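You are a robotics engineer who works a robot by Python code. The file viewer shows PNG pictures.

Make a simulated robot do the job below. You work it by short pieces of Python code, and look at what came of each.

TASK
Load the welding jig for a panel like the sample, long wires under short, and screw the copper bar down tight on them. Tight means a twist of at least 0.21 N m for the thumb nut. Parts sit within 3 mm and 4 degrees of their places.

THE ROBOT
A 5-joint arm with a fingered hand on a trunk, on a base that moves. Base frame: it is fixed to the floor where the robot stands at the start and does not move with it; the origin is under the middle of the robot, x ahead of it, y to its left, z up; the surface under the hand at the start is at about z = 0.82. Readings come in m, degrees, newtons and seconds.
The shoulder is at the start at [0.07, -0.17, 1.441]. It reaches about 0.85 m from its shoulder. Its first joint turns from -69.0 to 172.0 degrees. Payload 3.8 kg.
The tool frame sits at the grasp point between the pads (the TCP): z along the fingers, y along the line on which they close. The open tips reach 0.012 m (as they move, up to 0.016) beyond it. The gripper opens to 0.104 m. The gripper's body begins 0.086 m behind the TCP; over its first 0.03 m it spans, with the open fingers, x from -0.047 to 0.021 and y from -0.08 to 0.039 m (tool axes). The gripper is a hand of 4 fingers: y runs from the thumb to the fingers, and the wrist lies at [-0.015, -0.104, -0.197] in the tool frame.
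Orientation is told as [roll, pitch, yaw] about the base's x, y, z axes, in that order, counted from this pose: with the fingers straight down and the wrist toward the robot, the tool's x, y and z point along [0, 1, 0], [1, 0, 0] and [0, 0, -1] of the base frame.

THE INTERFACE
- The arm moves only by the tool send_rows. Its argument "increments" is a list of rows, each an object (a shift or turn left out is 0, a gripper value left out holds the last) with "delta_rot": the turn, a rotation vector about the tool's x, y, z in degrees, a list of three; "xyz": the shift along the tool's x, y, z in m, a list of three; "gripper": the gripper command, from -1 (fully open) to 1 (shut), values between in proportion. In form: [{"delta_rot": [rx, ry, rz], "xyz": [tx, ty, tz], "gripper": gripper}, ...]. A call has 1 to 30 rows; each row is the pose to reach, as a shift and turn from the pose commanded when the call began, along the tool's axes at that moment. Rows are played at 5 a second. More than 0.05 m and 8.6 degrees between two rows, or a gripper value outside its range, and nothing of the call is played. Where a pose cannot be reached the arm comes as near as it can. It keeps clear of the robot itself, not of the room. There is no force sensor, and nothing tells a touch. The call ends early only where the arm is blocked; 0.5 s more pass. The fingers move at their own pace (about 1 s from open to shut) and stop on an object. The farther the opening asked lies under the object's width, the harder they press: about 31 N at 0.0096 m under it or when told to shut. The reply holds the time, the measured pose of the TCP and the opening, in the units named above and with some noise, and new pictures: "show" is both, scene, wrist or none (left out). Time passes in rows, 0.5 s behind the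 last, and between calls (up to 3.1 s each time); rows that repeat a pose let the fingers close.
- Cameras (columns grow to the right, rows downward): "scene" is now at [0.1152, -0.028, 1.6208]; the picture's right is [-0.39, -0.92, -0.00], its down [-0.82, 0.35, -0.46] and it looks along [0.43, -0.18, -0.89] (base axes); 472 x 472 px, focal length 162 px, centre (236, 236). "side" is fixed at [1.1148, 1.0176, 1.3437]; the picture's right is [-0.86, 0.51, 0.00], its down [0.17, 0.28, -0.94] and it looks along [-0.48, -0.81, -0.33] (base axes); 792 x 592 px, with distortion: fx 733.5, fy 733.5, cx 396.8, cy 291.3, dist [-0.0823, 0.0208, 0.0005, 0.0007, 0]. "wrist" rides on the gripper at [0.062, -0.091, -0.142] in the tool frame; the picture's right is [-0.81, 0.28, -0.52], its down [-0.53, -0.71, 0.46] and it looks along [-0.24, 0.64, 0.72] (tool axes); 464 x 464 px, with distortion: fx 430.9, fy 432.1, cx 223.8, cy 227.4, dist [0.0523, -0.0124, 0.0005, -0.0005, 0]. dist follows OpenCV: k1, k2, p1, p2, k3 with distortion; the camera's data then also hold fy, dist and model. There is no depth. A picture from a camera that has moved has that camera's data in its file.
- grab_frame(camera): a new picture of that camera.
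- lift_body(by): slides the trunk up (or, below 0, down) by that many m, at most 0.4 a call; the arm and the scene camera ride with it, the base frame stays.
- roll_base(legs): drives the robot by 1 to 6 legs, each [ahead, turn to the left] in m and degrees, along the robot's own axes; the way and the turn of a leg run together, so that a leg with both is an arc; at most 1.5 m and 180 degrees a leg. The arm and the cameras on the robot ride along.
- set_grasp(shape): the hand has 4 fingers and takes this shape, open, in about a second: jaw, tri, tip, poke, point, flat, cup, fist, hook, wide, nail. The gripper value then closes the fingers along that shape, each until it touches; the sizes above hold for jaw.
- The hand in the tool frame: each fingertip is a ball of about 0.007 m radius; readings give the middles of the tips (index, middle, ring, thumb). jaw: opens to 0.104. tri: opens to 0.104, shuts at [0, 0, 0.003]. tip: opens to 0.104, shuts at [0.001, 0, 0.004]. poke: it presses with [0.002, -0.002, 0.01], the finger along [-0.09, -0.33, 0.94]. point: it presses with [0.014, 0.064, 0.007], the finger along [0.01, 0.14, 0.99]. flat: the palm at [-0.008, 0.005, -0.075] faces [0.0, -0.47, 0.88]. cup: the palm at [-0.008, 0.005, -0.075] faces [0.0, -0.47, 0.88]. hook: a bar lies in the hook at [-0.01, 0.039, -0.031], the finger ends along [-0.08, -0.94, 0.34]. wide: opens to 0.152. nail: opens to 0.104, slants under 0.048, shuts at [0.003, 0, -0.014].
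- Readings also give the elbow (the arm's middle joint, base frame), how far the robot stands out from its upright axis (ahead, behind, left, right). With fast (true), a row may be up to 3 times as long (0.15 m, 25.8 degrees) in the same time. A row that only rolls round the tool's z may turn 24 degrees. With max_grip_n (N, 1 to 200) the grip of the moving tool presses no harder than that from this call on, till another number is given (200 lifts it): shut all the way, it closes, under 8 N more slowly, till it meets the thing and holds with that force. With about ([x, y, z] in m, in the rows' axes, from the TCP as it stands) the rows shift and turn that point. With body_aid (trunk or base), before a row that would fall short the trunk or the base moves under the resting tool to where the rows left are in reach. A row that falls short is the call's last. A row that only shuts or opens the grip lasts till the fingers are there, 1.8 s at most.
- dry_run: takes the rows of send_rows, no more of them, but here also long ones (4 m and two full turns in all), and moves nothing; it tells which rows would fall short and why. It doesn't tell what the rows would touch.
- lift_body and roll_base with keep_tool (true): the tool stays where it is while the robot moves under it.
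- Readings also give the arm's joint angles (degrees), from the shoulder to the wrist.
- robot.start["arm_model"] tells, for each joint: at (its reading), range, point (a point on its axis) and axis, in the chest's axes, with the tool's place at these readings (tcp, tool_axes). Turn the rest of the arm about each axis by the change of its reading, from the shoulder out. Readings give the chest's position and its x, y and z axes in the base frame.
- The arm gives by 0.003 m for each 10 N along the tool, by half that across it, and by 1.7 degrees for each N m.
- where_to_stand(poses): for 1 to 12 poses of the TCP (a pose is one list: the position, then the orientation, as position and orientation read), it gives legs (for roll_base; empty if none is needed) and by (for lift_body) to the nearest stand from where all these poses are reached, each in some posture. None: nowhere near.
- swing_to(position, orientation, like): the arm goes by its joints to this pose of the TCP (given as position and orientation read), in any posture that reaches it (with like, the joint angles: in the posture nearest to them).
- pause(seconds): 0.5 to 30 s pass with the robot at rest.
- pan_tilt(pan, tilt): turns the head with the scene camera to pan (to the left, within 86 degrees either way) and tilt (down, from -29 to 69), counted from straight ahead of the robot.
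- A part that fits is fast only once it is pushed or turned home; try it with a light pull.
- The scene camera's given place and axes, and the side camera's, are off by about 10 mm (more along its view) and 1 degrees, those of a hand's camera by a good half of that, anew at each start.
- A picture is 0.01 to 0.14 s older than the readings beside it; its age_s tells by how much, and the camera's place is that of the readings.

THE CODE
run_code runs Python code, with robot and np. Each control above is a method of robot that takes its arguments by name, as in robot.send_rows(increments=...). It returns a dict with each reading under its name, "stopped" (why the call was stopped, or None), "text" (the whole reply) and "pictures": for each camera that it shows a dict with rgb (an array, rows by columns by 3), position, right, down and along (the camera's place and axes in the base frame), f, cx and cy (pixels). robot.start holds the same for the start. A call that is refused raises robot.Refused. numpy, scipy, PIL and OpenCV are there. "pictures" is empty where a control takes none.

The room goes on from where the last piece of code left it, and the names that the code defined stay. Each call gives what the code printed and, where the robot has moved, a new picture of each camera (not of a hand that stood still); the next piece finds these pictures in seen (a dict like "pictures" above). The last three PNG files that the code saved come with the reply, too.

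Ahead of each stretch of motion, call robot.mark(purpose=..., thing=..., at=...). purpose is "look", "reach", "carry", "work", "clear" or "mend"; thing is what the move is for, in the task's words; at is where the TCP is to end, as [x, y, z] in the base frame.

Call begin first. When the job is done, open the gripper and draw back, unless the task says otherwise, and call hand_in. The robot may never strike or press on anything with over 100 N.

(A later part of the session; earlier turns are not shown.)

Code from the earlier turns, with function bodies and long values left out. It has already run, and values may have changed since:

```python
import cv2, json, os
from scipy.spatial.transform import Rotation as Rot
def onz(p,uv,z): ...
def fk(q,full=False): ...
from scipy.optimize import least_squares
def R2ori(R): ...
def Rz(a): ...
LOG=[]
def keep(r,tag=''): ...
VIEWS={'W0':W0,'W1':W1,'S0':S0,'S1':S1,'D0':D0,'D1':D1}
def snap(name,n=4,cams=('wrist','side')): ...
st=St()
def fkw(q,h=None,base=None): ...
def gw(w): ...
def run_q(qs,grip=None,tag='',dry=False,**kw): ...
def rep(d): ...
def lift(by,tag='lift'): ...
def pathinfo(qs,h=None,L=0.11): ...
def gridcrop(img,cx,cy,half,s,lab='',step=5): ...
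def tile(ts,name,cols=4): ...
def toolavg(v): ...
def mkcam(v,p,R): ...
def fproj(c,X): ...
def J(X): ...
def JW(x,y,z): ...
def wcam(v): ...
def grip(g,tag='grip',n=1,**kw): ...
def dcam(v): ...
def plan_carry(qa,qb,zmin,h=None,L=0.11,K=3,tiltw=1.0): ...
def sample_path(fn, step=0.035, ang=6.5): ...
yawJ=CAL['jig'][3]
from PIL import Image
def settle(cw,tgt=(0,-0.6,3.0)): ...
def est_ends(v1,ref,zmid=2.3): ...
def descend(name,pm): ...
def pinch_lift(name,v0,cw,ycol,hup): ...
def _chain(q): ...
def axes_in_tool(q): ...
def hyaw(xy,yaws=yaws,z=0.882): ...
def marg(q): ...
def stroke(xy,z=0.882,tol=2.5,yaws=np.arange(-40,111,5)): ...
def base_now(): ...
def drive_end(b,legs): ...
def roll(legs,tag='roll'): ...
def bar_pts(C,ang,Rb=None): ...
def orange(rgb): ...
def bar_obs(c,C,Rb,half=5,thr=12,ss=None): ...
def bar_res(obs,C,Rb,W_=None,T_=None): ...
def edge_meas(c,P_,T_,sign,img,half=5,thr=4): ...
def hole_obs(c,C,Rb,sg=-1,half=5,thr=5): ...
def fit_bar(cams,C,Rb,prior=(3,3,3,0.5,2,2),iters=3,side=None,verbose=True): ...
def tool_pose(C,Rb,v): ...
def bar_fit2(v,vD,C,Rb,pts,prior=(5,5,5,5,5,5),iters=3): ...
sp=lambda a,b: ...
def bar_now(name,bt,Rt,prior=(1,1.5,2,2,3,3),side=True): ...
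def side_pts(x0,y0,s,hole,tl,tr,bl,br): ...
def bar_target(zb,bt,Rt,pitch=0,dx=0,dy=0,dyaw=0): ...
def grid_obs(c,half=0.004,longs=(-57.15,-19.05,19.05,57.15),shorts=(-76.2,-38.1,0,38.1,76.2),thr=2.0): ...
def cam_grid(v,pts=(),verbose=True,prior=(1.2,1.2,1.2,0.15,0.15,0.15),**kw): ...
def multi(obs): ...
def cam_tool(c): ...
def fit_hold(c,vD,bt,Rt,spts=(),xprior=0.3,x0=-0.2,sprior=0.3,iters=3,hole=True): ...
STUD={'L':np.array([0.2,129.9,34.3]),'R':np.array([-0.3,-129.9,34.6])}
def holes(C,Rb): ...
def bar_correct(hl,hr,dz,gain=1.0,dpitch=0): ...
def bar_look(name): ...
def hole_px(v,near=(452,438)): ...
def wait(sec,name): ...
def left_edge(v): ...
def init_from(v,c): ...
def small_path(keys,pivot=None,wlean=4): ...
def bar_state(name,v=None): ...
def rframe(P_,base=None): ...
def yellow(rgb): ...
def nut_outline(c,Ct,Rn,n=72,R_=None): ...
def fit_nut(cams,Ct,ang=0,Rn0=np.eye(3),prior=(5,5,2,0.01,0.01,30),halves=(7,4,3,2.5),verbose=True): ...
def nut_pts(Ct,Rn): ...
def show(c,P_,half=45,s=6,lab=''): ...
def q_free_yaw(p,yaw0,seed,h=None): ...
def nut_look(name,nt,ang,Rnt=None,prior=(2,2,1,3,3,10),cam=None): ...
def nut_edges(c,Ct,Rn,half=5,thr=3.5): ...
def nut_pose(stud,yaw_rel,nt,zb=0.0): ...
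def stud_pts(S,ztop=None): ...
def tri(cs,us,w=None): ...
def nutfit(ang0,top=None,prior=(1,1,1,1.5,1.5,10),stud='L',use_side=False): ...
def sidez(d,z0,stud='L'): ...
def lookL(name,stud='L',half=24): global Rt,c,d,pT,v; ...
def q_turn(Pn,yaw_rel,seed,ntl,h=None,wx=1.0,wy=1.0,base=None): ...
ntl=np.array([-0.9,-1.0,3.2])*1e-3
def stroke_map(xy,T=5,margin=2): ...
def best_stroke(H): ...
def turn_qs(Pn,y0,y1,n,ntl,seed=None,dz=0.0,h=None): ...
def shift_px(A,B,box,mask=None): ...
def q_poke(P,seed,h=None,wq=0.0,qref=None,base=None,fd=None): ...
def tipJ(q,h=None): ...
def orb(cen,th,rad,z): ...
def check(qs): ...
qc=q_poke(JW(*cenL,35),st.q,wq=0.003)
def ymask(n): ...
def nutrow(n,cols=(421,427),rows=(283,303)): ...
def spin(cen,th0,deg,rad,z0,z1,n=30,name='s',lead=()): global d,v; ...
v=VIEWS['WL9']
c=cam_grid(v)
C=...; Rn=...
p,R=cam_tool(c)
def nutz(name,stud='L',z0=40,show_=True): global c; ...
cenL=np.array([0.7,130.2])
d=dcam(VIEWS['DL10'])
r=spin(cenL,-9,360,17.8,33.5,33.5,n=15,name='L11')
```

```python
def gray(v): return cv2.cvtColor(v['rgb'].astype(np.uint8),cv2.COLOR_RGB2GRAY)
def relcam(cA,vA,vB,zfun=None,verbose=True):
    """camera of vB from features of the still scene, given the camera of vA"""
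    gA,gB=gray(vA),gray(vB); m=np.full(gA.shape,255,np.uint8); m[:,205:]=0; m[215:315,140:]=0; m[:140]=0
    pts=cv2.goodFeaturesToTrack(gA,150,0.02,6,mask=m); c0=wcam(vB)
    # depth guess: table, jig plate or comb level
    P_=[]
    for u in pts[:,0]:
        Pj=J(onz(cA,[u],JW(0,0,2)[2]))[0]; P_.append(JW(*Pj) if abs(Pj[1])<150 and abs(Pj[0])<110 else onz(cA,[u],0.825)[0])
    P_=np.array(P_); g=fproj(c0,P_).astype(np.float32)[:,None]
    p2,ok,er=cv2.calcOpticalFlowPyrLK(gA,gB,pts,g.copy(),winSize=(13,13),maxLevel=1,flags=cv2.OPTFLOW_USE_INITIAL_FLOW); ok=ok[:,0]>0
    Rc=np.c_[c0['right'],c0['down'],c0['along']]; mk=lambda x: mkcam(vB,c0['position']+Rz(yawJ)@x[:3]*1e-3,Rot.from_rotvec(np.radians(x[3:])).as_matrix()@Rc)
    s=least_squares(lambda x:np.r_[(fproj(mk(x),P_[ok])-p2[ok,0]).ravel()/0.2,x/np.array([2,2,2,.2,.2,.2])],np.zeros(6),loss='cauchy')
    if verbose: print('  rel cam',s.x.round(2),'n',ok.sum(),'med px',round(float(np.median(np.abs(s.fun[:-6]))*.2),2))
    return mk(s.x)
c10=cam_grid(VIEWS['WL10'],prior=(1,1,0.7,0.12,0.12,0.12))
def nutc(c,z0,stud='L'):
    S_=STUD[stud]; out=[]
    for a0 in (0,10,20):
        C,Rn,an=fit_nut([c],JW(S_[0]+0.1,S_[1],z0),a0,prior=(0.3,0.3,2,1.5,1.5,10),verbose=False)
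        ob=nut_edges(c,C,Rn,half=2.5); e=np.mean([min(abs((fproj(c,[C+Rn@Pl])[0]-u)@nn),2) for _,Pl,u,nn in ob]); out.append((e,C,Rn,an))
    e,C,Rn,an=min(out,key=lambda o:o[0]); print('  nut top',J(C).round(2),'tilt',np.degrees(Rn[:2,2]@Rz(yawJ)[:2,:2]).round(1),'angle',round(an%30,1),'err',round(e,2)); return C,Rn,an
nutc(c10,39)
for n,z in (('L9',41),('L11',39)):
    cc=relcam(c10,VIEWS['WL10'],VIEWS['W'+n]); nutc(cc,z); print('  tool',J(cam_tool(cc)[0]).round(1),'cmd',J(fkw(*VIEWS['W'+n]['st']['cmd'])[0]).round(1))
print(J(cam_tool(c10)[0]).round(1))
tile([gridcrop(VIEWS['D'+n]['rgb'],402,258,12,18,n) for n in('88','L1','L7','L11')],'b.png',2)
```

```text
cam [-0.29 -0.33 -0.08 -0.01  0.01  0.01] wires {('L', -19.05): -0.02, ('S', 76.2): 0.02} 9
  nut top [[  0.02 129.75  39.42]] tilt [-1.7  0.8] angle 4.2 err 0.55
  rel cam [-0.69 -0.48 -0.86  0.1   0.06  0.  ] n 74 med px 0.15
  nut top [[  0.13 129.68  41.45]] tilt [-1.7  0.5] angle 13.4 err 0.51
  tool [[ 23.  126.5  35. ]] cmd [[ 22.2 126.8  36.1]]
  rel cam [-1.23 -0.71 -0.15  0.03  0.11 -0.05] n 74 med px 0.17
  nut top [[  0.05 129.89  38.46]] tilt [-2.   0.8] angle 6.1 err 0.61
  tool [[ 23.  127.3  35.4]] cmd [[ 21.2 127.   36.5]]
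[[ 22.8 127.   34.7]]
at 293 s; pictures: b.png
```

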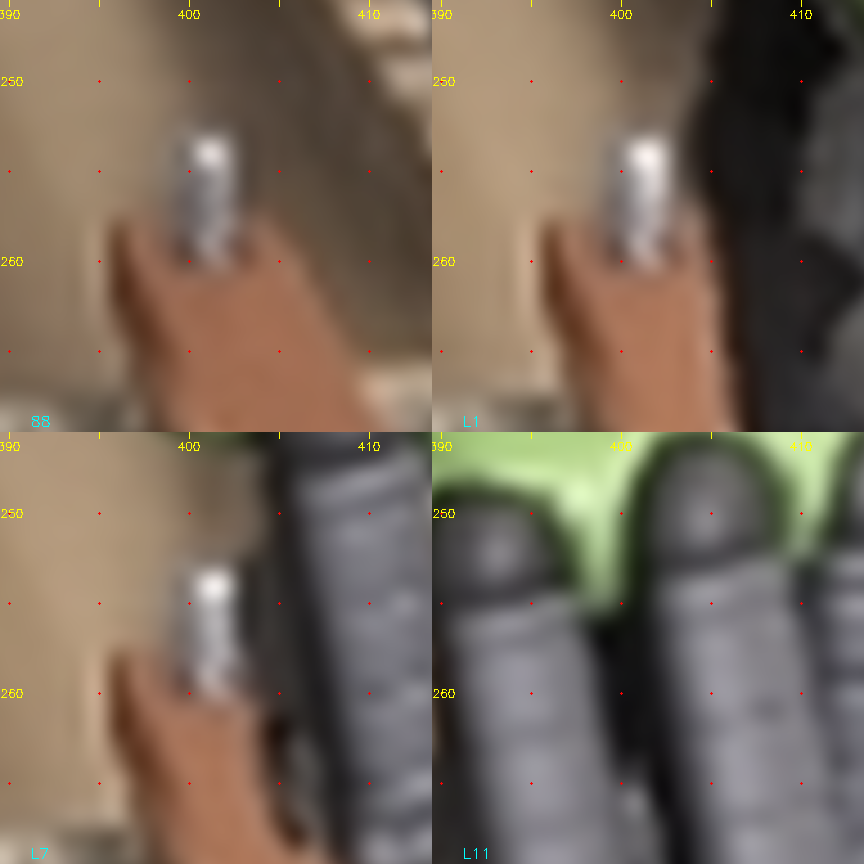

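```python
r=spin(cenL,-9,360,17.8,33.5,33,n=15,name='L12')
cc=relcam(c10,VIEWS['WL10'],VIEWS['WL12']); C,Rn,an=nutc(cc,37.5)
print('near end',shift_px(VIEWS['DL7']['rgb'],d['rgb'],(417,304,432,312)))
Image.fromarray(show(cc,nut_pts(C,Rn),55,8)).save('a.png')
tile([gridcrop(VIEWS['D'+n]['rgb'],424,294,16,14,n) for n in('L11','L12')],'b.png',2)
```

```text
max step mm 7.4 deg 2.7 rows 15
   every row is in reach
spin | t 296.4 stopped None pos [0.4489, -0.0601, 0.8856] ori [5.3, -18.9, 83.7] w 0.0001 q [-42.9, 67.0, 0.0, 92.3, 0.0, 16.1, 60.1] base [-0.0717, -0.2284, 68.2] chest [-0.0741, -0.2308, 1.3545]
     meas-cmd mm [ 2.5 -1.1 -2. ] deg [-0.31 -0.11 -0.21] dq [ 0.1   0.14 -0.09 -0.32  0.09] dh 0.0005 travel [-0.806, 0.134]
[] finger bent by [ 0.6 -2.7 -1.7]
  rel cam [-1.    0.64 -0.66  0.09  0.04 -0.06] n 74 med px 0.1
  nut top [[  0.09 129.89  38.18]] tilt [-1.6  0.6] angle 16.0 err 0.61
near end [-0.01  0.02]
at 296 s; pictures: scene, wrist, side, a.png, b.png
```

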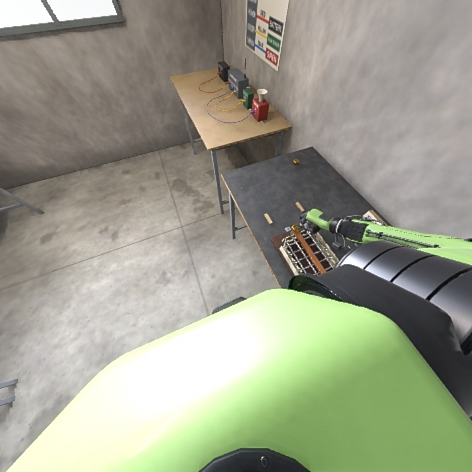

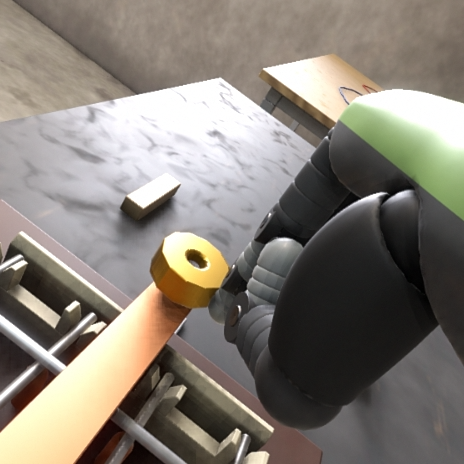

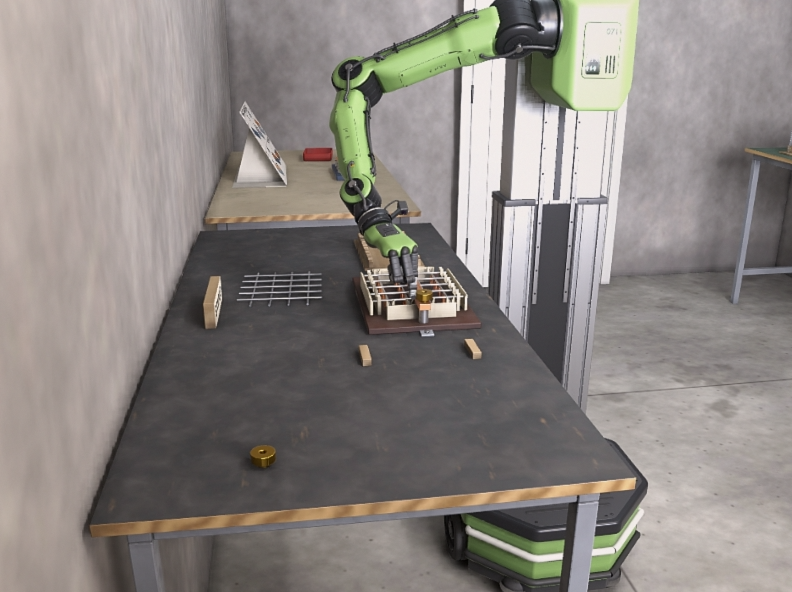

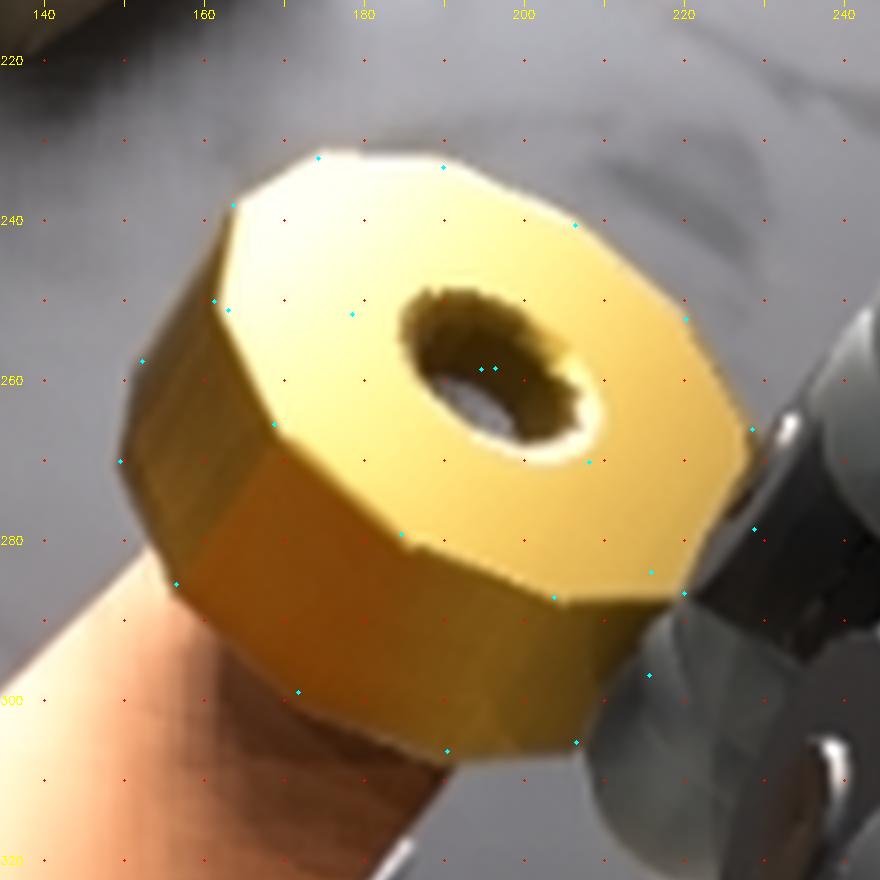

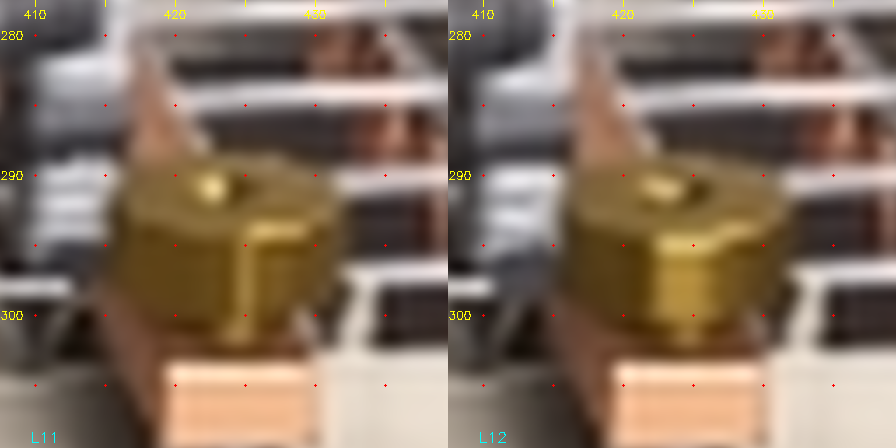

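```python
PnL=JW(0.5,130.3,32.6)
for h in (1.318,1.321,1.324,1.327):
    q_=np.array([-55.5,96.6,100.8,8,80.]); o=[]
    for y in range(45,-20,-5):
        q_,e,pe=q_turn(PnL,y,q_,ntl,h); o.append((y,round(float(e[0]),1),round(float(e[1]),1)))
    print(h,o)
for h in (1.292,1.296,1.30,1.304):
    q_=np.array([-66,120,88,43,37.]); o=[]
    for y in range(95,25,-5):
        q_,e,pe=q_turn(PnL,y,q_,ntl,h); o.append((y,round(float(e[0]),1),round(float(e[1]),1),int(q_[0])))
    print(h,o)
```

```text
1.318 [(45, 1.0, -2.0), (40, 0.0, -0.1), (35, -0.4, 2.2), (30, -0.3, 4.7), (25, 0.2, 7.3), (20, 1.1, 9.9), (15, 2.2, 12.4), (10, 3.6, 14.9), (5, 5.1, 17.4), (0, 6.9, 19.7), (-5, 8.8, 22.0), (-10, 11.0, 24.1), (-15, 13.3, 26.0)]
1.321 [(45, 2.1, -4.3), (40, 0.6, -2.6), (35, 0.0, -0.4), (30, 0.1, 2.1), (25, 0.5, 4.6), (20, 1.3, 7.2), (15, 2.3, 9.7), (10, 3.4, 12.2), (5, 4.7, 14.7), (0, 6.2, 17.1), (-5, 7.9, 19.5), (-10, 9.8, 21.8), (-15, 11.9, 23.9)]
1.324 [(45, 1.3, -8.0), (40, -0.5, -5.9), (35, -0.8, -3.5), (30, -0.4, -1.2), (25, 0.5, 1.0), (20, 1.6, 2.9), (15, 2.7, 4.6), (10, 1.1, -1.3), (5, 0.1, -0.1), (0, -1.0, 1.0), (-5, -2.3, 2.0), (-10, -3.6, 2.8), (-15, -5.1, 3.1)]
1.327 [(45, -3.0, -11.3), (40, -3.6, -8.6), (35, -3.6, -5.9), (30, -3.2, -3.5), (25, -2.3, -1.6), (20, -1.4, -0.4), (15, -0.9, 0.1), (10, -1.1, 0.4), (5, -1.7, 0.9), (0, -2.6, 1.6), (-5, -3.6, 2.2), (-10, -4.7, 2.6), (-15, -5.9, 2.7)]
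1.292 [(95, 0.5, -0.1, -66), (90, 0.6, -0.2, -65), (85, 0.4, -0.2, -64), (80, 0.0, -0.0, -62), (75, -0.6, 0.4, -61), (70, -1.3, 1.0, -60), (65, -2.1, 1.9, -59), (60, -2.8, 3.3, -58), (55, -3.5, 4.9, -57), (50, -4.0, 6.9, -56), (45, -4.2, 9.3, -55), (40, -4.0, 11.8, -55), (35, -3.4, 14.6, -54), (30, -2.3, 17.4, -54)]
1.296 [(95, 1.5, -0.3, -67), (90, 1.6, -0.5, -65), (85, 1.4, -0.6, -64), (80, 1.1, -0.5, -63), (75, 0.5, -0.3, -61), (70, -0.3, 0.2, -60), (65, -1.1, 1.0, -59), (60, -2.0, 2.2, -58), (55, -2.7, 3.8, -57), (50, -3.3, 5.7, -56), (45, -3.6, 7.9, -55), (40, -3.5, 10.4, -55), (35, -3.1, 13.1, -54), (30, -2.1, 15.9, -54)]
1.3 [(95, 2.5, -0.5, -67), (90, 2.6, -0.8, -66), (85, 2.5, -1.0, -64), (80, 2.1, -1.0, -63), (75, 1.5, -0.9, -62), (70, 0.8, -0.6, -60), (65, -0.1, 0.1, -59), (60, -1.0, 1.1, -58), (55, -1.9, 2.5, -57), (50, -2.6, 4.3, -56), (45, -3.0, 6.5, -56), (40, -3.0, 8.9, -55), (35, -2.7, 11.6, -55), (30, -1.9, 14.3, -54)]
1.304 [(95, 3.5, -0.7, -68), (90, 3.7, -1.0, -66), (85, 3.6, -1.3, -65), (80, 3.3, -1.5, -63), (75, 2.7, -1.5, -62), (70, 1.9, -1.4, -61), (65, 1.0, -0.9, -60), (60, 0.0, -0.0, -58), (55, -0.9, 1.2, -57), (50, -1.8, 2.9, -57), (45, -2.3, 4.9, -56), (40, -2.5, 7.3, -55), (35, -2.3, 9.9, -55), (30, -1.7, 12.6, -54)]
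at 296 s; pictures: none, as the robot has not moved
```

```python
hT=1.302
qT,e,pe=q_turn(PnL,85,np.array([-64,117,90,38,40.]),ntl,hT); print(qT,e)
qs=[q_poke(orb(cenL,*x),qc,wq=0.1,qref=qc) for x in [(-12,22,35),(-15,25,46),(-15,22,60),(-15,16,72)]]
qs[-1]=qs[-1]; check(qs)
robot.mark(purpose='reach',thing='thumb nut',at=[float(x) for x in fkw(qT,hT)[0]])
run_q(qs,tag='finger off')
r=robot.set_grasp(shape='tri'); rep(keep(r,'tri'))
qs=sample_path(plan_carry(st.q,qT,0.925,L=0.02),0.04,7.5); info=pathinfo(qs,L=0.02); print(info[:,2].round(3),len(qs))
for q in qs:
    p,R=fkw(q); print(J(np.array([p+R@np.array(t_) for t_ in ([0,-0.06,0.012],[0,0.06,0.012],[0,0,0.012])]))[:,2].round(0),end='')
check(qs)
```

```text
[-65.0314 117.695   90.4973  38.3128  39.9441] [ 3.0579 -1.1507  0.0001]
  max step mm 14.3 deg 5.5 rows 4
   every row is in reach
finger off | t 297.8 stopped None pos [0.4454, -0.0587, 0.9266] ori [5.5, -19.2, 100.4] w 0.0001 q [-46.6, 78.6, 0.0, 89.3, 0.0, 31.7, 60.1] base [-0.0717, -0.2284, 68.3] chest [-0.0767, -0.2309, 1.3534]
     meas-cmd mm [ 1.1 -0.   0. ] deg [-0.02  0.01  0.09] dq [ 0.02  0.02  0.01 -0.05 -0.02] dh -0.0006 travel [-0.806, 0.134]
tri | t 298.6 stopped None pos [0.4457, -0.0589, 0.9265] ori [5.4, -19.3, 100.3] w 0.0943 q [-46.5, 78.6, 0.0, 89.3, 0.0, 31.7, 60.1] base [-0.0717, -0.2284, 68.2] chest [-0.0768, -0.2309, 1.3534]
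     meas-cmd mm [ 1.4 -0.2 -0.1] deg [ 0.1  -0.07 -0.04] dq [ 0.12  0.02  0.01 -0.05 -0.02] dh -0.0006 travel [-0.806, 0.134]
[0.929 0.931 0.933 0.935 0.935 0.934 0.929 0.94  0.964 0.966 0.959 0.952 0.945 0.939] 14
[48. 84. 66.][52. 83. 68.][58. 83. 70.][63. 81. 72.][67. 77. 72.][69. 71. 70.][67. 64. 66.][76. 78. 77.][ 97. 105. 101.][100. 105. 103.][95. 96. 96.][89. 87. 88.][84. 79. 81.][79. 73. 76.]  max step mm 33.9 deg 6.6 rows 14
   every row is in reach
at 299 s; pictures: scene, wrist, side
```

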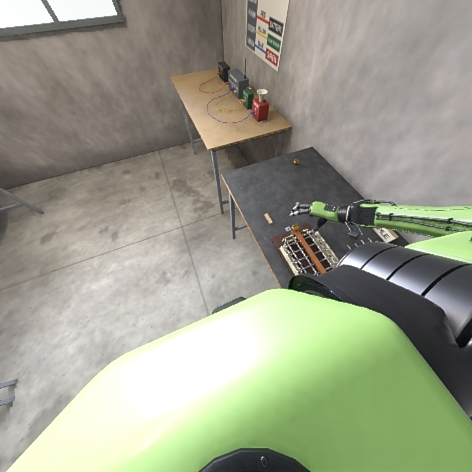

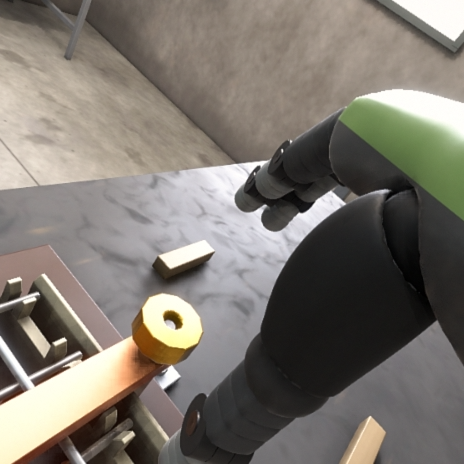

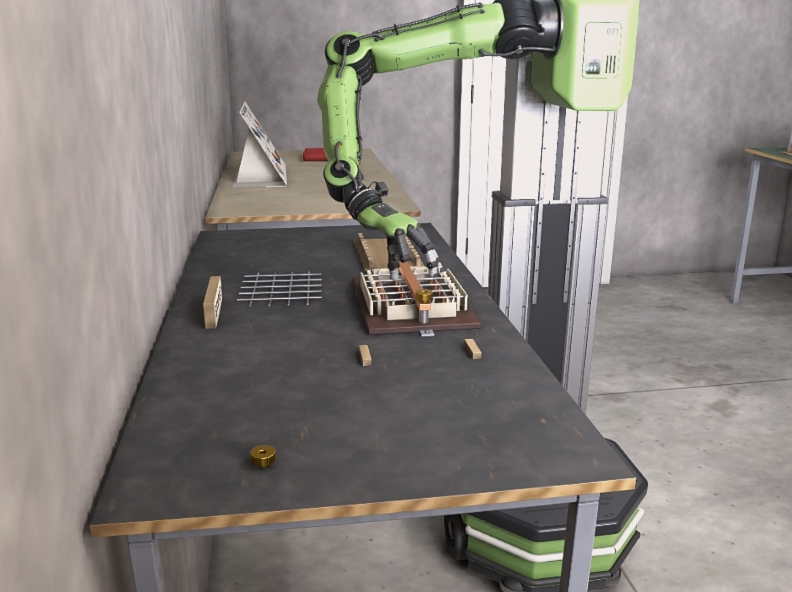

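```python
def line_qs(qb,n=None,arc=0.0,step=0.035,ang=7.0,qa=None):
    qa=st.q if qa is None else qa; pa,pb=fk(qa)[0],fk(qb)[0]
    def fn(ts):
        out=[]
        for t in ts:
            ql=qa+(qb-qa)*t; P=pa+(pb-pa)*t+np.array([0,0,arc*np.sin(np.pi*t)])
            out.append(least_squares(lambda q:np.r_[(fk(q)[0]-P)*1000,(q-ql)*0.3],ql,method='lm').x)
        return np.array(out)
    return sample_path(fn,step,ang)
Y0=82; qT,e,pe=q_turn(PnL,Y0,qT,ntl,hT); print(qT,e)
qs=line_qs(qT); print(pathinfo(qs,L=0.02)[:,[2,5,6,7]].round(3)); check(qs)
run_q(qs,grip=gw(0.046),tag='over nut')
lift(hT-st.h,'down')
v=snap('L13'); d=dcam(VIEWS['DL13']); c=cam_grid(v); C,Rn,an=nutc(c,38.1); p,R=cam_tool(c); print('nut top in tool',(R.T@(C-p)*1e3).round(1))
Image.fromarray(show(c,nut_pts(C,Rn),80,6)).save('a.png')
```

```text
[-64.2181 116.3442  91.2519  36.8686  41.7691] [ 2.8755 -1.2463  0.0002]
[[  0.927   3.882 -18.123 102.856]
 [  0.929   1.94  -16.547 106.186]
 [  0.93   -0.11  -14.456 110.175]
 [  0.931  -1.999 -11.883 114.668]
 [  0.932  -3.46   -8.959 119.509]
 [  0.933  -4.3    -5.93  124.565]
 [  0.934  -4.471  -3.121 129.72 ]
 [  0.935  -4.095  -0.818 134.816]
 [  0.936  -3.396   0.852 139.635]
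 [  0.938  -2.593   1.931 143.932]
 [  0.939  -1.845   2.556 147.502]
 [  0.939  -1.247   2.875 150.211]]
  max step mm 2.2 deg 5.9 rows 12
   every row is in reach
over nut | t 301.7 stopped None pos [0.426, -0.0474, 0.9387] ori [-1.4, 3.0, 150.5] w 0.0455 q [-64.3, 116.5, 0.0, 91.6, 0.0, 36.4, 41.5] base [-0.0717, -0.2284, 68.2] chest [-0.0764, -0.2301, 1.3556]
     meas-cmd mm [-0.9  1.2 -0.6] deg [ 0.07 -0.18  0.3 ] dq [-0.08  0.16  0.35 -0.47 -0.27] dh 0.0016 travel [-0.806, 0.134]
down | t 302.9 stopped None pos [0.4254, -0.0481, 0.8872] ori [-1.4, 2.9, 150.3] w 0.0455 q [-64.2, 116.4, 0.0, 91.4, 0.0, 36.6, 41.6] base [-0.0717, -0.2284, 68.2] chest [-0.0763, -0.2301, 1.3024]
     meas-cmd mm [-1.5  0.5 -0.1] deg [ 0.12 -0.1   0.1 ] dq [ 0.02  0.06  0.15 -0.27 -0.17] dh 0.0004 travel [-0.754, 0.186]
  cam [-0.74 -0.13 -0.97  0.   -0.01  0.06] wires {('L', -57.15): 0.07, ('L', -19.05): 0.22, ('L', 19.05): -0.7, ('S', 38.1): 0.08, ('S', 76.2): -0.08} 56
  nut top [[  0.13 129.29  39.39]] tilt [-0.4  1.8] angle 18.5 err 0.49
nut top in tool [-1.4 -3.2 -4.4]
at 303 s; pictures: scene, wrist, side, a.png
```

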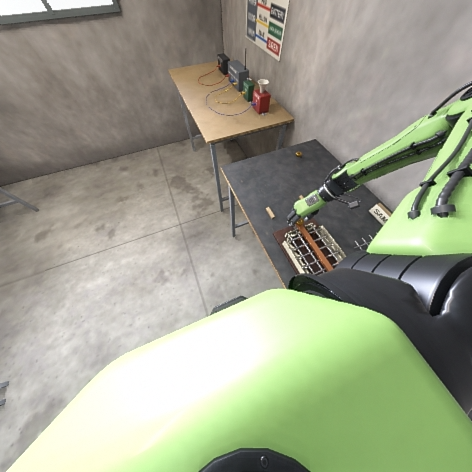

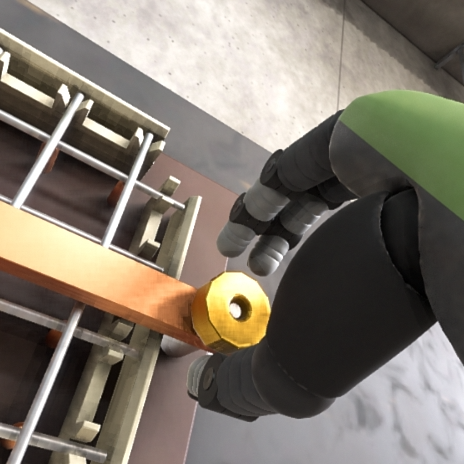

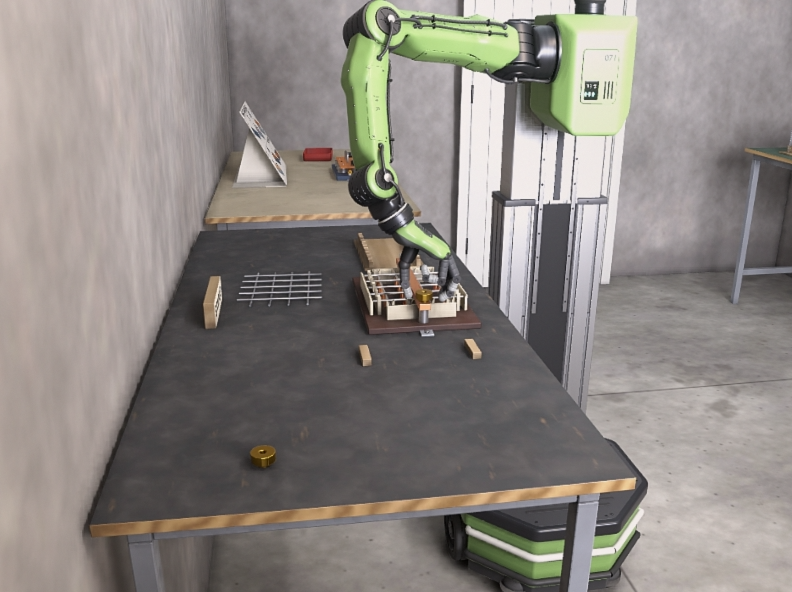

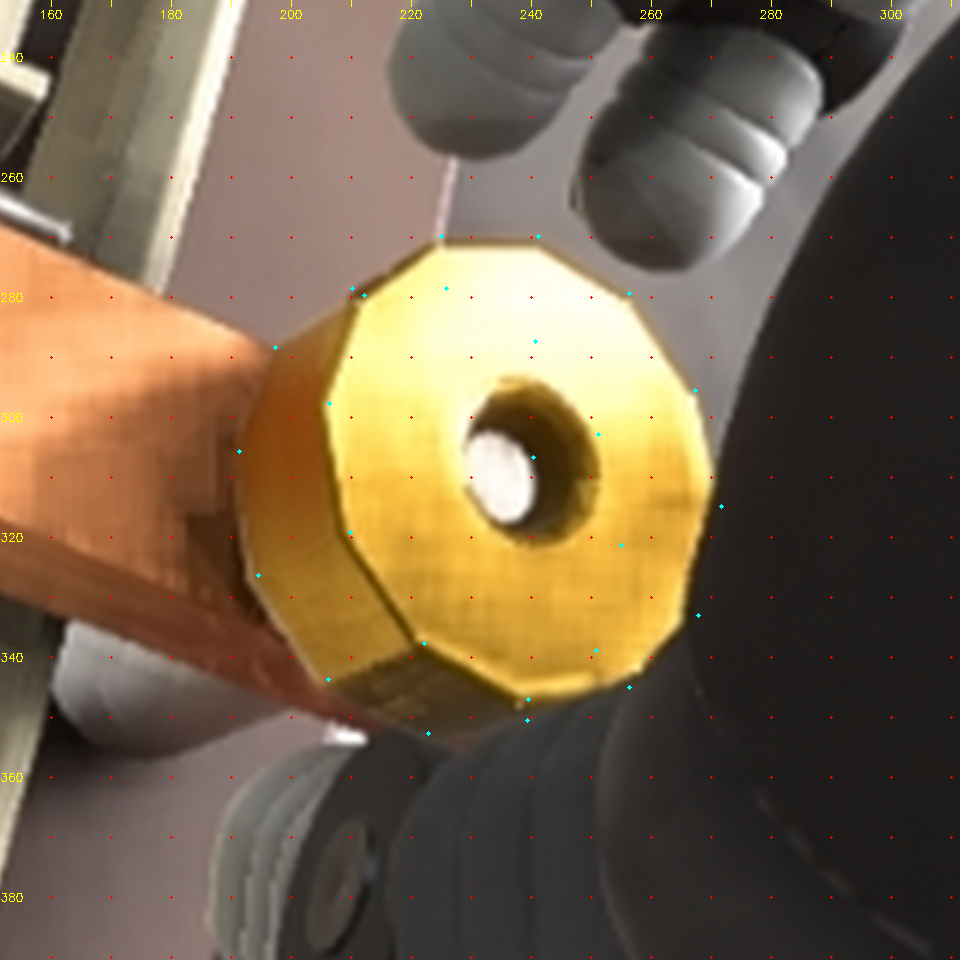

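```python
dl=JW(0.2,129.9,32.4)-(p+R@ntl); print('offset',(dl*1e3).round(1)); dl[2]=0
PnL2=PnL+dl*0.8
qg,e,pe=q_turn(PnL2,Y0,st.q,ntl)
robot.mark(purpose='work',thing='thumb nut',at=[float(x) for x in fkw(qg)[0]])
r=run_q([qg]*4,grip=1.0,tag='pinch',max_grip_n=20); print(r['fingertips'])
v=snap('L14'); c14=cam_grid(v); C,Rn,an=nutc(c14,38.1); print('  tool by cam',R2ori(cam_tool(c14)[1]).round(2),'cmd',R2ori(fkw(st.q)[1]).round(2))
qs=turn_qs(PnL2,Y0,47,7,ntl); check(qs)
r=run_q(qs,tag='tighten'); print(r['fingertips'],[l for l in r['text'].split('\n') if 'reach' in l])
v=snap('L15'); d=dcam(VIEWS['DL15']); c15=cam_grid(v); C,Rn,an=nutc(c15,38.1); print('  tool by cam',R2ori(cam_tool(c15)[1]).round(2),'cmd',R2ori(fkw(st.q)[1]).round(2))
print('near end',shift_px(VIEWS['DL7']['rgb'],d['rgb'],(417,304,432,312)),'far end',shift_px(VIEWS['DL7']['rgb'],d['rgb'],(393,255,399,264)))
tile([gridcrop(VIEWS['W'+n]['rgb'],232,305,70,4,n,step=10) for n in('L14','L15')],'a.png',2)
```

```text
offset [ 2.1 -0.1  0.7]
pinch | t 304.1 stopped None pos [0.4272, -0.0486, 0.8865] ori [-1.4, 3.1, 150.4] w 0.0237 q [-64.2, 116.4, 0.0, 91.1, 0.0, 36.9, 41.5] base [-0.0717, -0.2284, 68.2] chest [-0.0762, -0.23, 1.3024]
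     meas-cmd mm [-1.3  0.1 -0.8] deg [ 0.04 -0.15  0.2 ] dq [ 0.07  0.03  0.12 -0.11 -0.24] dh 0.0004 travel [-0.754, 0.186]
[[0.0091, 0.018, 0.0043], [-0.0093, 0.0193, 0.0038], [-0.0248, -0.007, -0.0564], [0.0004, -0.0224, 0.0031]]
  cam [-1.57 -0.25 -1.16 -0.02 -0.01  0.01] wires {('L', -57.15): 0.28, ('L', 19.05): -0.33, ('S', 38.1): 0.1, ('S', 76.2): -0.08} 51
  nut top [[  0.2  128.95  40.01]] tilt [0.2 1.9] angle 18.3 err 0.58
  tool by cam [ -1.42   3.04 150.39] cmd [ -1.29   2.99 150.21]
  tilts [[2.5, -1.3], [1.8, -1.2], [0.9, -0.7], [-0.0, 0.0], [-1.0, 1.2], [-1.8, 2.7], [-2.4, 4.7]]
  max step mm 0.2 deg 5.4 rows 7
   every row is in reach
tighten | t 306.0 stopped None pos [0.4271, -0.0491, 0.8864] ori [4.7, -2.2, 115.5] w 0.0199 q [-56.6, 101.9, 0.0, 95.4, 0.0, 25.9, 65.4] base [-0.0717, -0.2284, 68.3] chest [-0.0756, -0.23, 1.3016]
     meas-cmd mm [-2.  -1.2 -1. ] deg [-0.22 -0.09  0.36] dq [-0.19  0.34  0.04 -0.   -0.05] dh -0.0004 travel [-0.754, 0.186]
[[0.01, 0.0162, 0.0043], [-0.0093, 0.0193, 0.0038], [-0.0246, -0.0044, -0.0658], [-0.0039, -0.0201, 0.0014]] []
  cam [-1.7  -0.25 -1.41  0.    0.02  0.08] wires {('L', -57.15): -0.04, ('L', -19.05): 0.81, ('L', 19.05): -0.7, ('S', 76.2): 0.01} 34
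  nut top [[  0.   129.44  38.29]] tilt [-1.7  2.9] angle 27.0 err 0.42
  tool by cam [  4.67  -2.24 115.6 ] cmd [  4.68  -2.44 115.14]
near end [-0.04  0.03] far end [0.01 0.01]
at 306 s; pictures: scene, wrist, side, a.png
```

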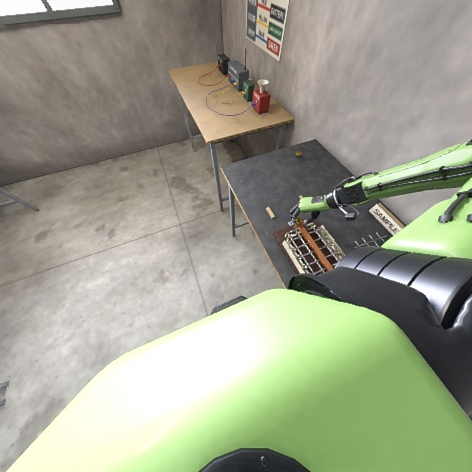

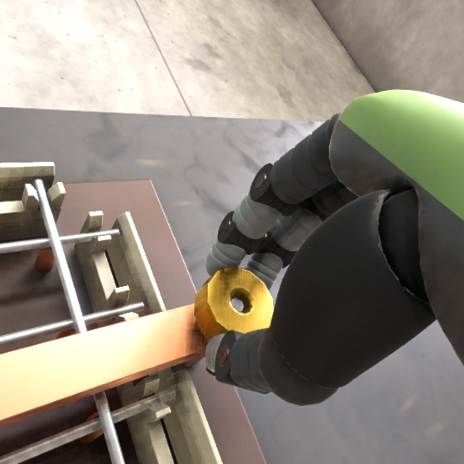

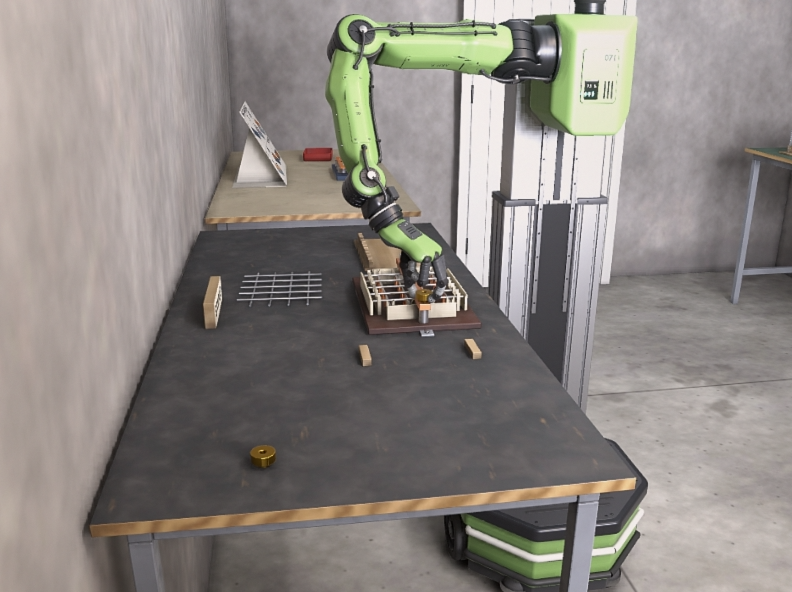

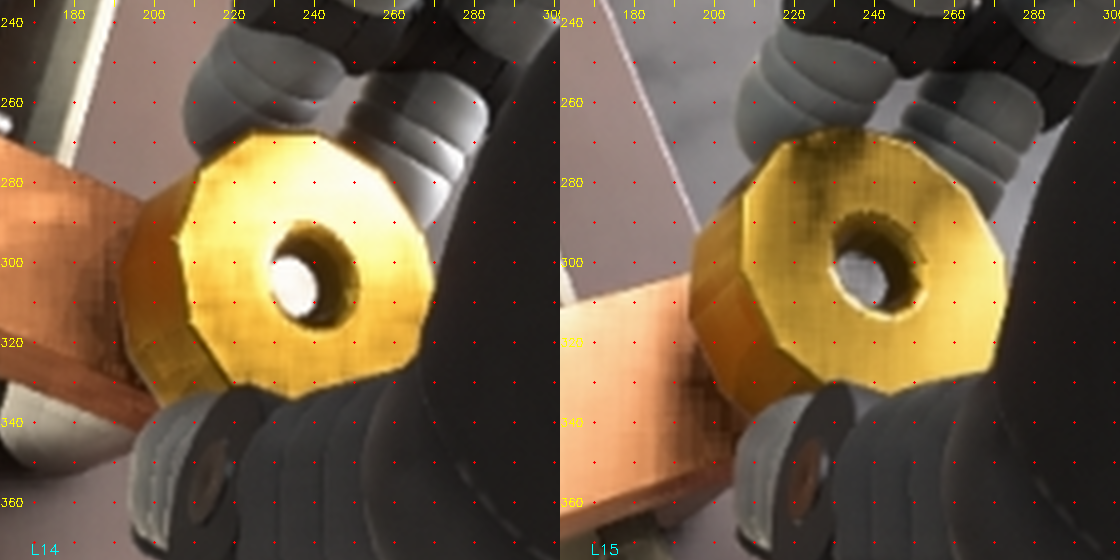

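```python
qs=turn_qs(PnL2,47,35,3,ntl); check(qs)
r=run_q(qs,tag='tighten'); print(r['fingertips'],[l for l in r['text'].split('\n') if 'reach' in l])
v=snap('L16'); d=dcam(VIEWS['DL16']); c16=cam_grid(v); C,Rn,an=nutc(c16,38.1); print('  tool by cam',R2ori(cam_tool(c16)[1]).round(2),'cmd',R2ori(fkw(st.q)[1]).round(2))
print('near end',shift_px(VIEWS['DL7']['rgb'],d['rgb'],(417,304,432,312)),'far end',shift_px(VIEWS['DL7']['rgb'],d['rgb'],(393,255,399,264)))
tile([gridcrop(VIEWS['W'+n]['rgb'],232,305,70,4,n,step=10) for n in('L15','L16')],'a.png',2)
```

```text
tilts [[-2.7, 6.5], [-2.7, 8.5], [-2.5, 10.5]]
  max step mm 0.2 deg 4.5 rows 3
   every row is in reach
tighten | t 307.0 stopped None pos [0.4223, -0.0479, 0.8864] ori [10.9, -2.6, 103.4] w 0.019 q [-55.3, 98.6, 0.0, 96.2, 0.0, 23.6, 76.2] base [-0.0717, -0.2284, 68.3] chest [-0.0773, -0.2294, 1.3013]
     meas-cmd mm [-7.3 -0.3 -0.9] deg [0.04 0.37 0.4 ] dq [-0.18 -0.13  0.81 -0.23 -0.24] dh -0.0007 travel [-0.754, 0.186]
[[0.0073, 0.0107, 0.0029], [-0.0098, 0.0166, 0.0032], [-0.0246, -0.0044, -0.0658], [0.0136, -0.009, -0.0001]] []
  cam [-0.17  0.28  0.48  0.03  0.03  0.04] wires {('L', -57.15): -0.09, ('L', -19.05): 0.08, ('S', 76.2): -0.01} 27
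  nut top [[  0.46 129.58  37.71]] tilt [-2.2 -0.8] angle 24.3 err 0.45
  tool by cam [ 10.92  -2.62 103.46] cmd [ 10.55  -2.48 103.02]
near end [-0.12  0.05] far end [ 0.01 -0.07]
at 307 s; pictures: scene, wrist, side, a.png
```

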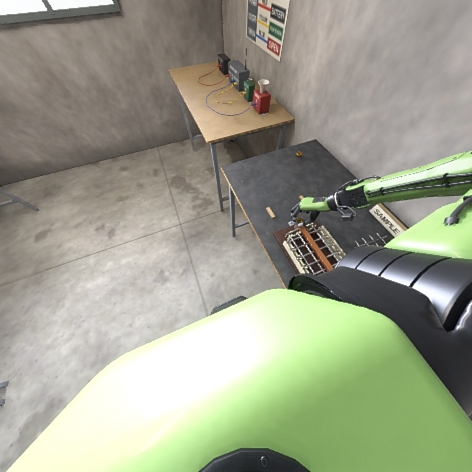

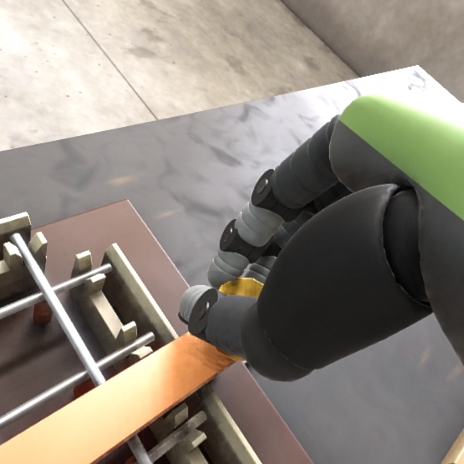

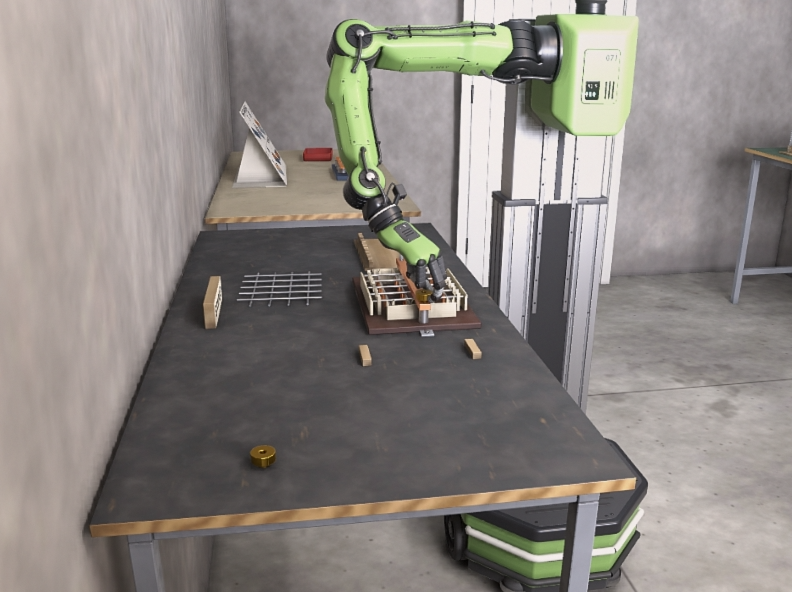

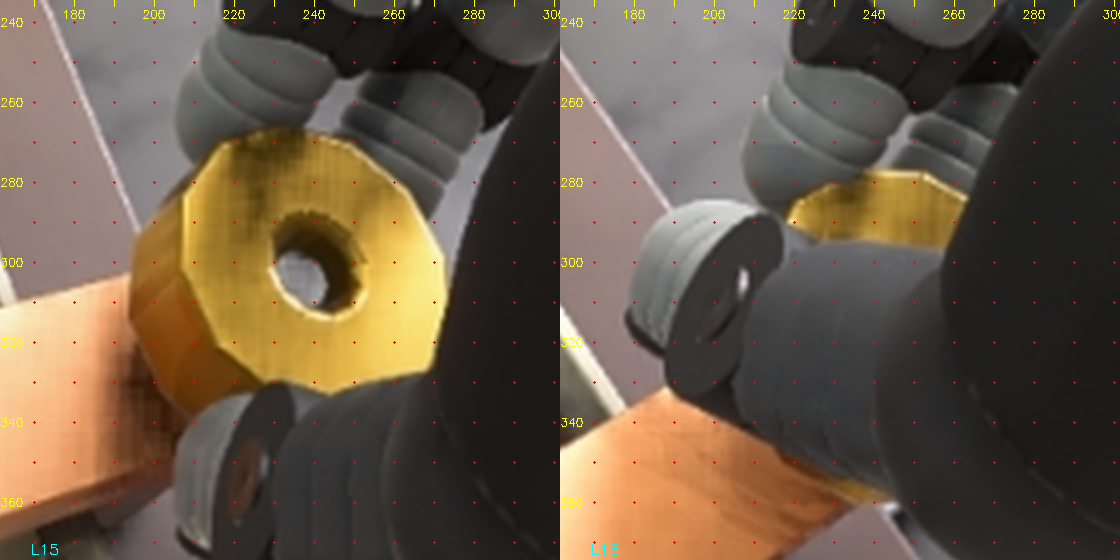

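```python
robot.mark(purpose='clear',thing='thumb nut',at=[float(x) for x in fkw(st.q)[0]])
r=grip(gw(0.046),'open',n=1); print(r['fingertips'])
v=snap('L17'); d=dcam(VIEWS['DL17']); c17=cam_grid(v); C,Rn,an=nutc(c17,38.1); print('  tool by cam',R2ori(cam_tool(c17)[1]).round(2),'cmd',R2ori(fkw(st.q)[1]).round(2))
print('near end',shift_px(VIEWS['DL7']['rgb'],d['rgb'],(417,304,432,312)),'far end',shift_px(VIEWS['DL7']['rgb'],d['rgb'],(393,255,399,264)),'jig',shift_px(VIEWS['DL7']['rgb'],d['rgb'],(440,305,470,325)))
Image.fromarray(show(c17,nut_pts(C,Rn),80,6)).save('a.png')
```

```text
open | t 308.3 stopped None pos [0.4295, -0.0482, 0.8858] ori [10.6, -2.6, 103.0] w 0.0465 q [-55.1, 98.8, 0.0, 95.5, 0.0, 23.7, 76.4] base [-0.0716, -0.2284, 68.2] chest [-0.0754, -0.2295, 1.3023]
     meas-cmd mm [-0.1 -0.6 -1.5] deg [ 0.11  0.07 -0.02] dq [ 0.02  0.07  0.11 -0.13 -0.04] dh 0.0003 travel [-0.754, 0.186]
     tips [0.0096, 0.0301, 0.0037] [0.0001, -0.031, 0.0028]
[[0.0096, 0.0301, 0.0037], [-0.0092, 0.0294, 0.0038], [-0.0244, -0.0069, -0.0545], [0.0001, -0.031, 0.0028]]
  cam [-0.26 -0.52 -0.1  -0.02  0.01  0.02] wires {('L', -19.05): -0.01, ('S', 76.2): 0.02} 21
  nut top [[  0.79 129.58  39.  ]] tilt [-1.7  2.3] angle 24.0 err 0.34
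  tool by cam [ 10.58  -2.52 103.08] cmd [ 10.55  -2.48 103.02]
near end [-0.1   0.06] far end [-0.16  0.04] jig [0.   0.01]
at 308 s; pictures: scene, wrist, side, a.png
```

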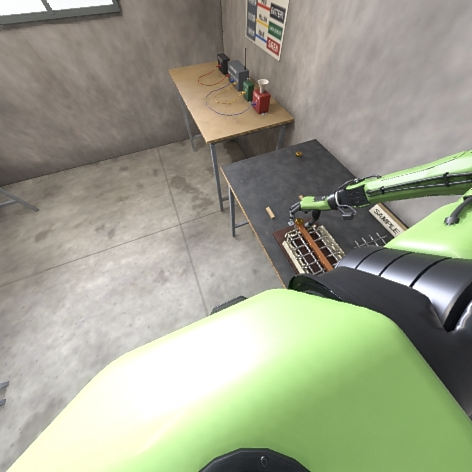

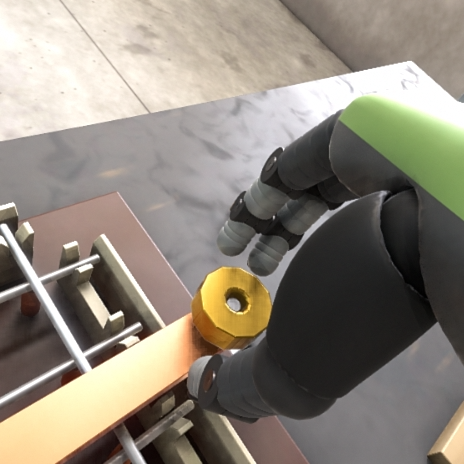

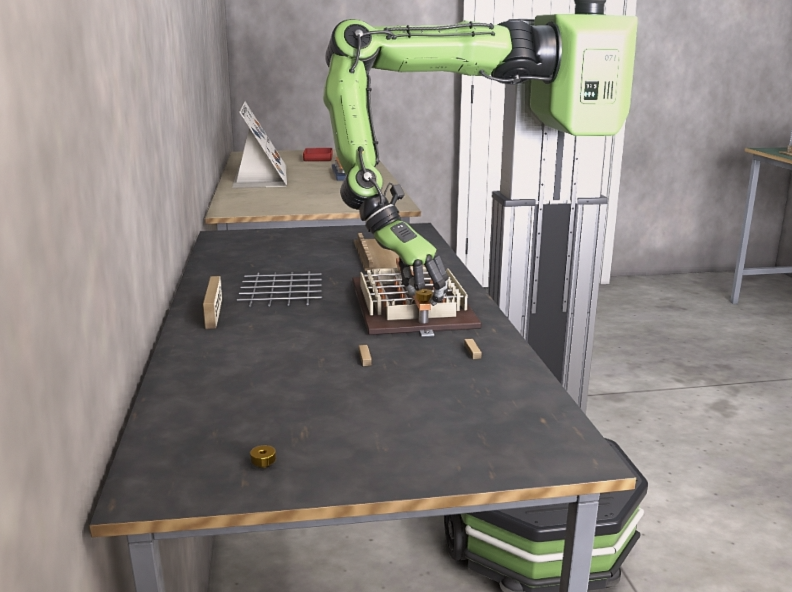

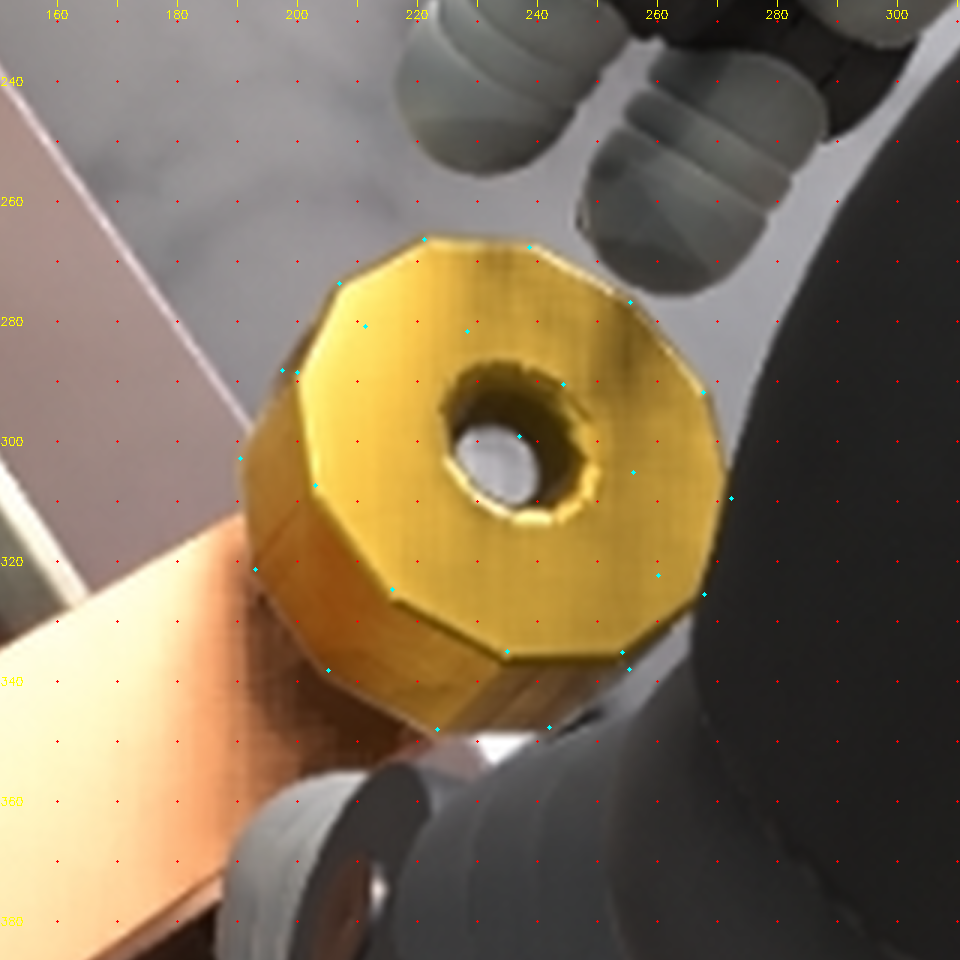

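```python
PnL3=PnL2+np.array([0,0,-0.0015])
for h in (1.282,1.285,1.288,1.291):
    q_=np.array([-64,117,88,43,37.]); o=[]
    for y in range(90,55,-5):
        q_,e,pe=q_turn(PnL3,y,q_,ntl,h); o.append((y,round(float(e[0]),1),round(float(e[1]),1),round(float(q_[0]),1)))
    print(h,o)
hT=1.286; Y0=88
qT,e,pe=q_turn(PnL3,Y0,np.array([-64,117,88,43,37.]),ntl,hT)
qs=line_qs(qT); check(qs)
for q in qs:
    p,R=fkw(q); T_=J(np.array([p+R@np.array(t_) for t_ in LOG[-1]['fingertips']]))[[0,1,3]]; print(np.hypot(T_[:,0]-0.2,T_[:,1]-130).round(1),T_[:,2].round(1))
```

```text
1.282 [(90, -1.2, 0.4, -64.9), (85, -1.4, 0.6, -63.4), (80, -1.8, 1.0, -62.1), (75, -2.4, 1.6, -60.8), (70, -3.1, 2.5, -59.6), (65, -3.8, 3.7, -58.5), (60, -4.4, 5.2, -57.4)]
1.285 [(90, -0.6, 0.2, -65.1), (85, -0.8, 0.3, -63.7), (80, -1.2, 0.6, -62.3), (75, -1.7, 1.1, -61.1), (70, -2.4, 1.9, -59.8), (65, -3.1, 3.0, -58.7), (60, -3.8, 4.5, -57.7)]
1.288 [(90, 0.1, -0.0, -65.3), (85, -0.1, 0.0, -63.9), (80, -0.5, 0.2, -62.6), (75, -1.0, 0.7, -61.3), (70, -1.7, 1.4, -60.1), (65, -2.5, 2.4, -58.9), (60, -3.3, 3.8, -57.9)]
1.291 [(90, 0.8, -0.3, -65.6), (85, 0.7, -0.3, -64.2), (80, 0.3, -0.1, -62.8), (75, -0.3, 0.2, -61.5), (70, -1.0, 0.8, -60.3), (65, -1.8, 1.7, -59.2), (60, -2.6, 3.0, -58.1)]
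  max step mm 1.5 deg 5.8 rows 12
   every row is in reach
[31.7 31.7 30.4] [35.7 32.4 32.5]
[31.5 31.5 30.7] [36.3 33.4 33.6]
[31.3 31.3 30.9] [37.  34.6 34.9]
[31.1 31.1 31.1] [37.9 35.8 36.5]
[31.  30.8 31.4] [38.8 37.2 38.2]
[30.8 30.6 31.6] [39.9 38.6 39.9]
[30.7 30.4 31.7] [41.1 40.1 41.6]
[30.7 30.2 31.8] [42.4 41.6 43.1]
[30.7 30.1 31.8] [43.7 43.1 44.5]
[30.7 30.1 31.9] [44.9 44.5 45.7]
[30.8 30.  31.8] [46.  45.7 46.6]
[30.8 30.  31.8] [46.8 46.7 47.3]
at 308 s; pictures: scene, wrist, side
```

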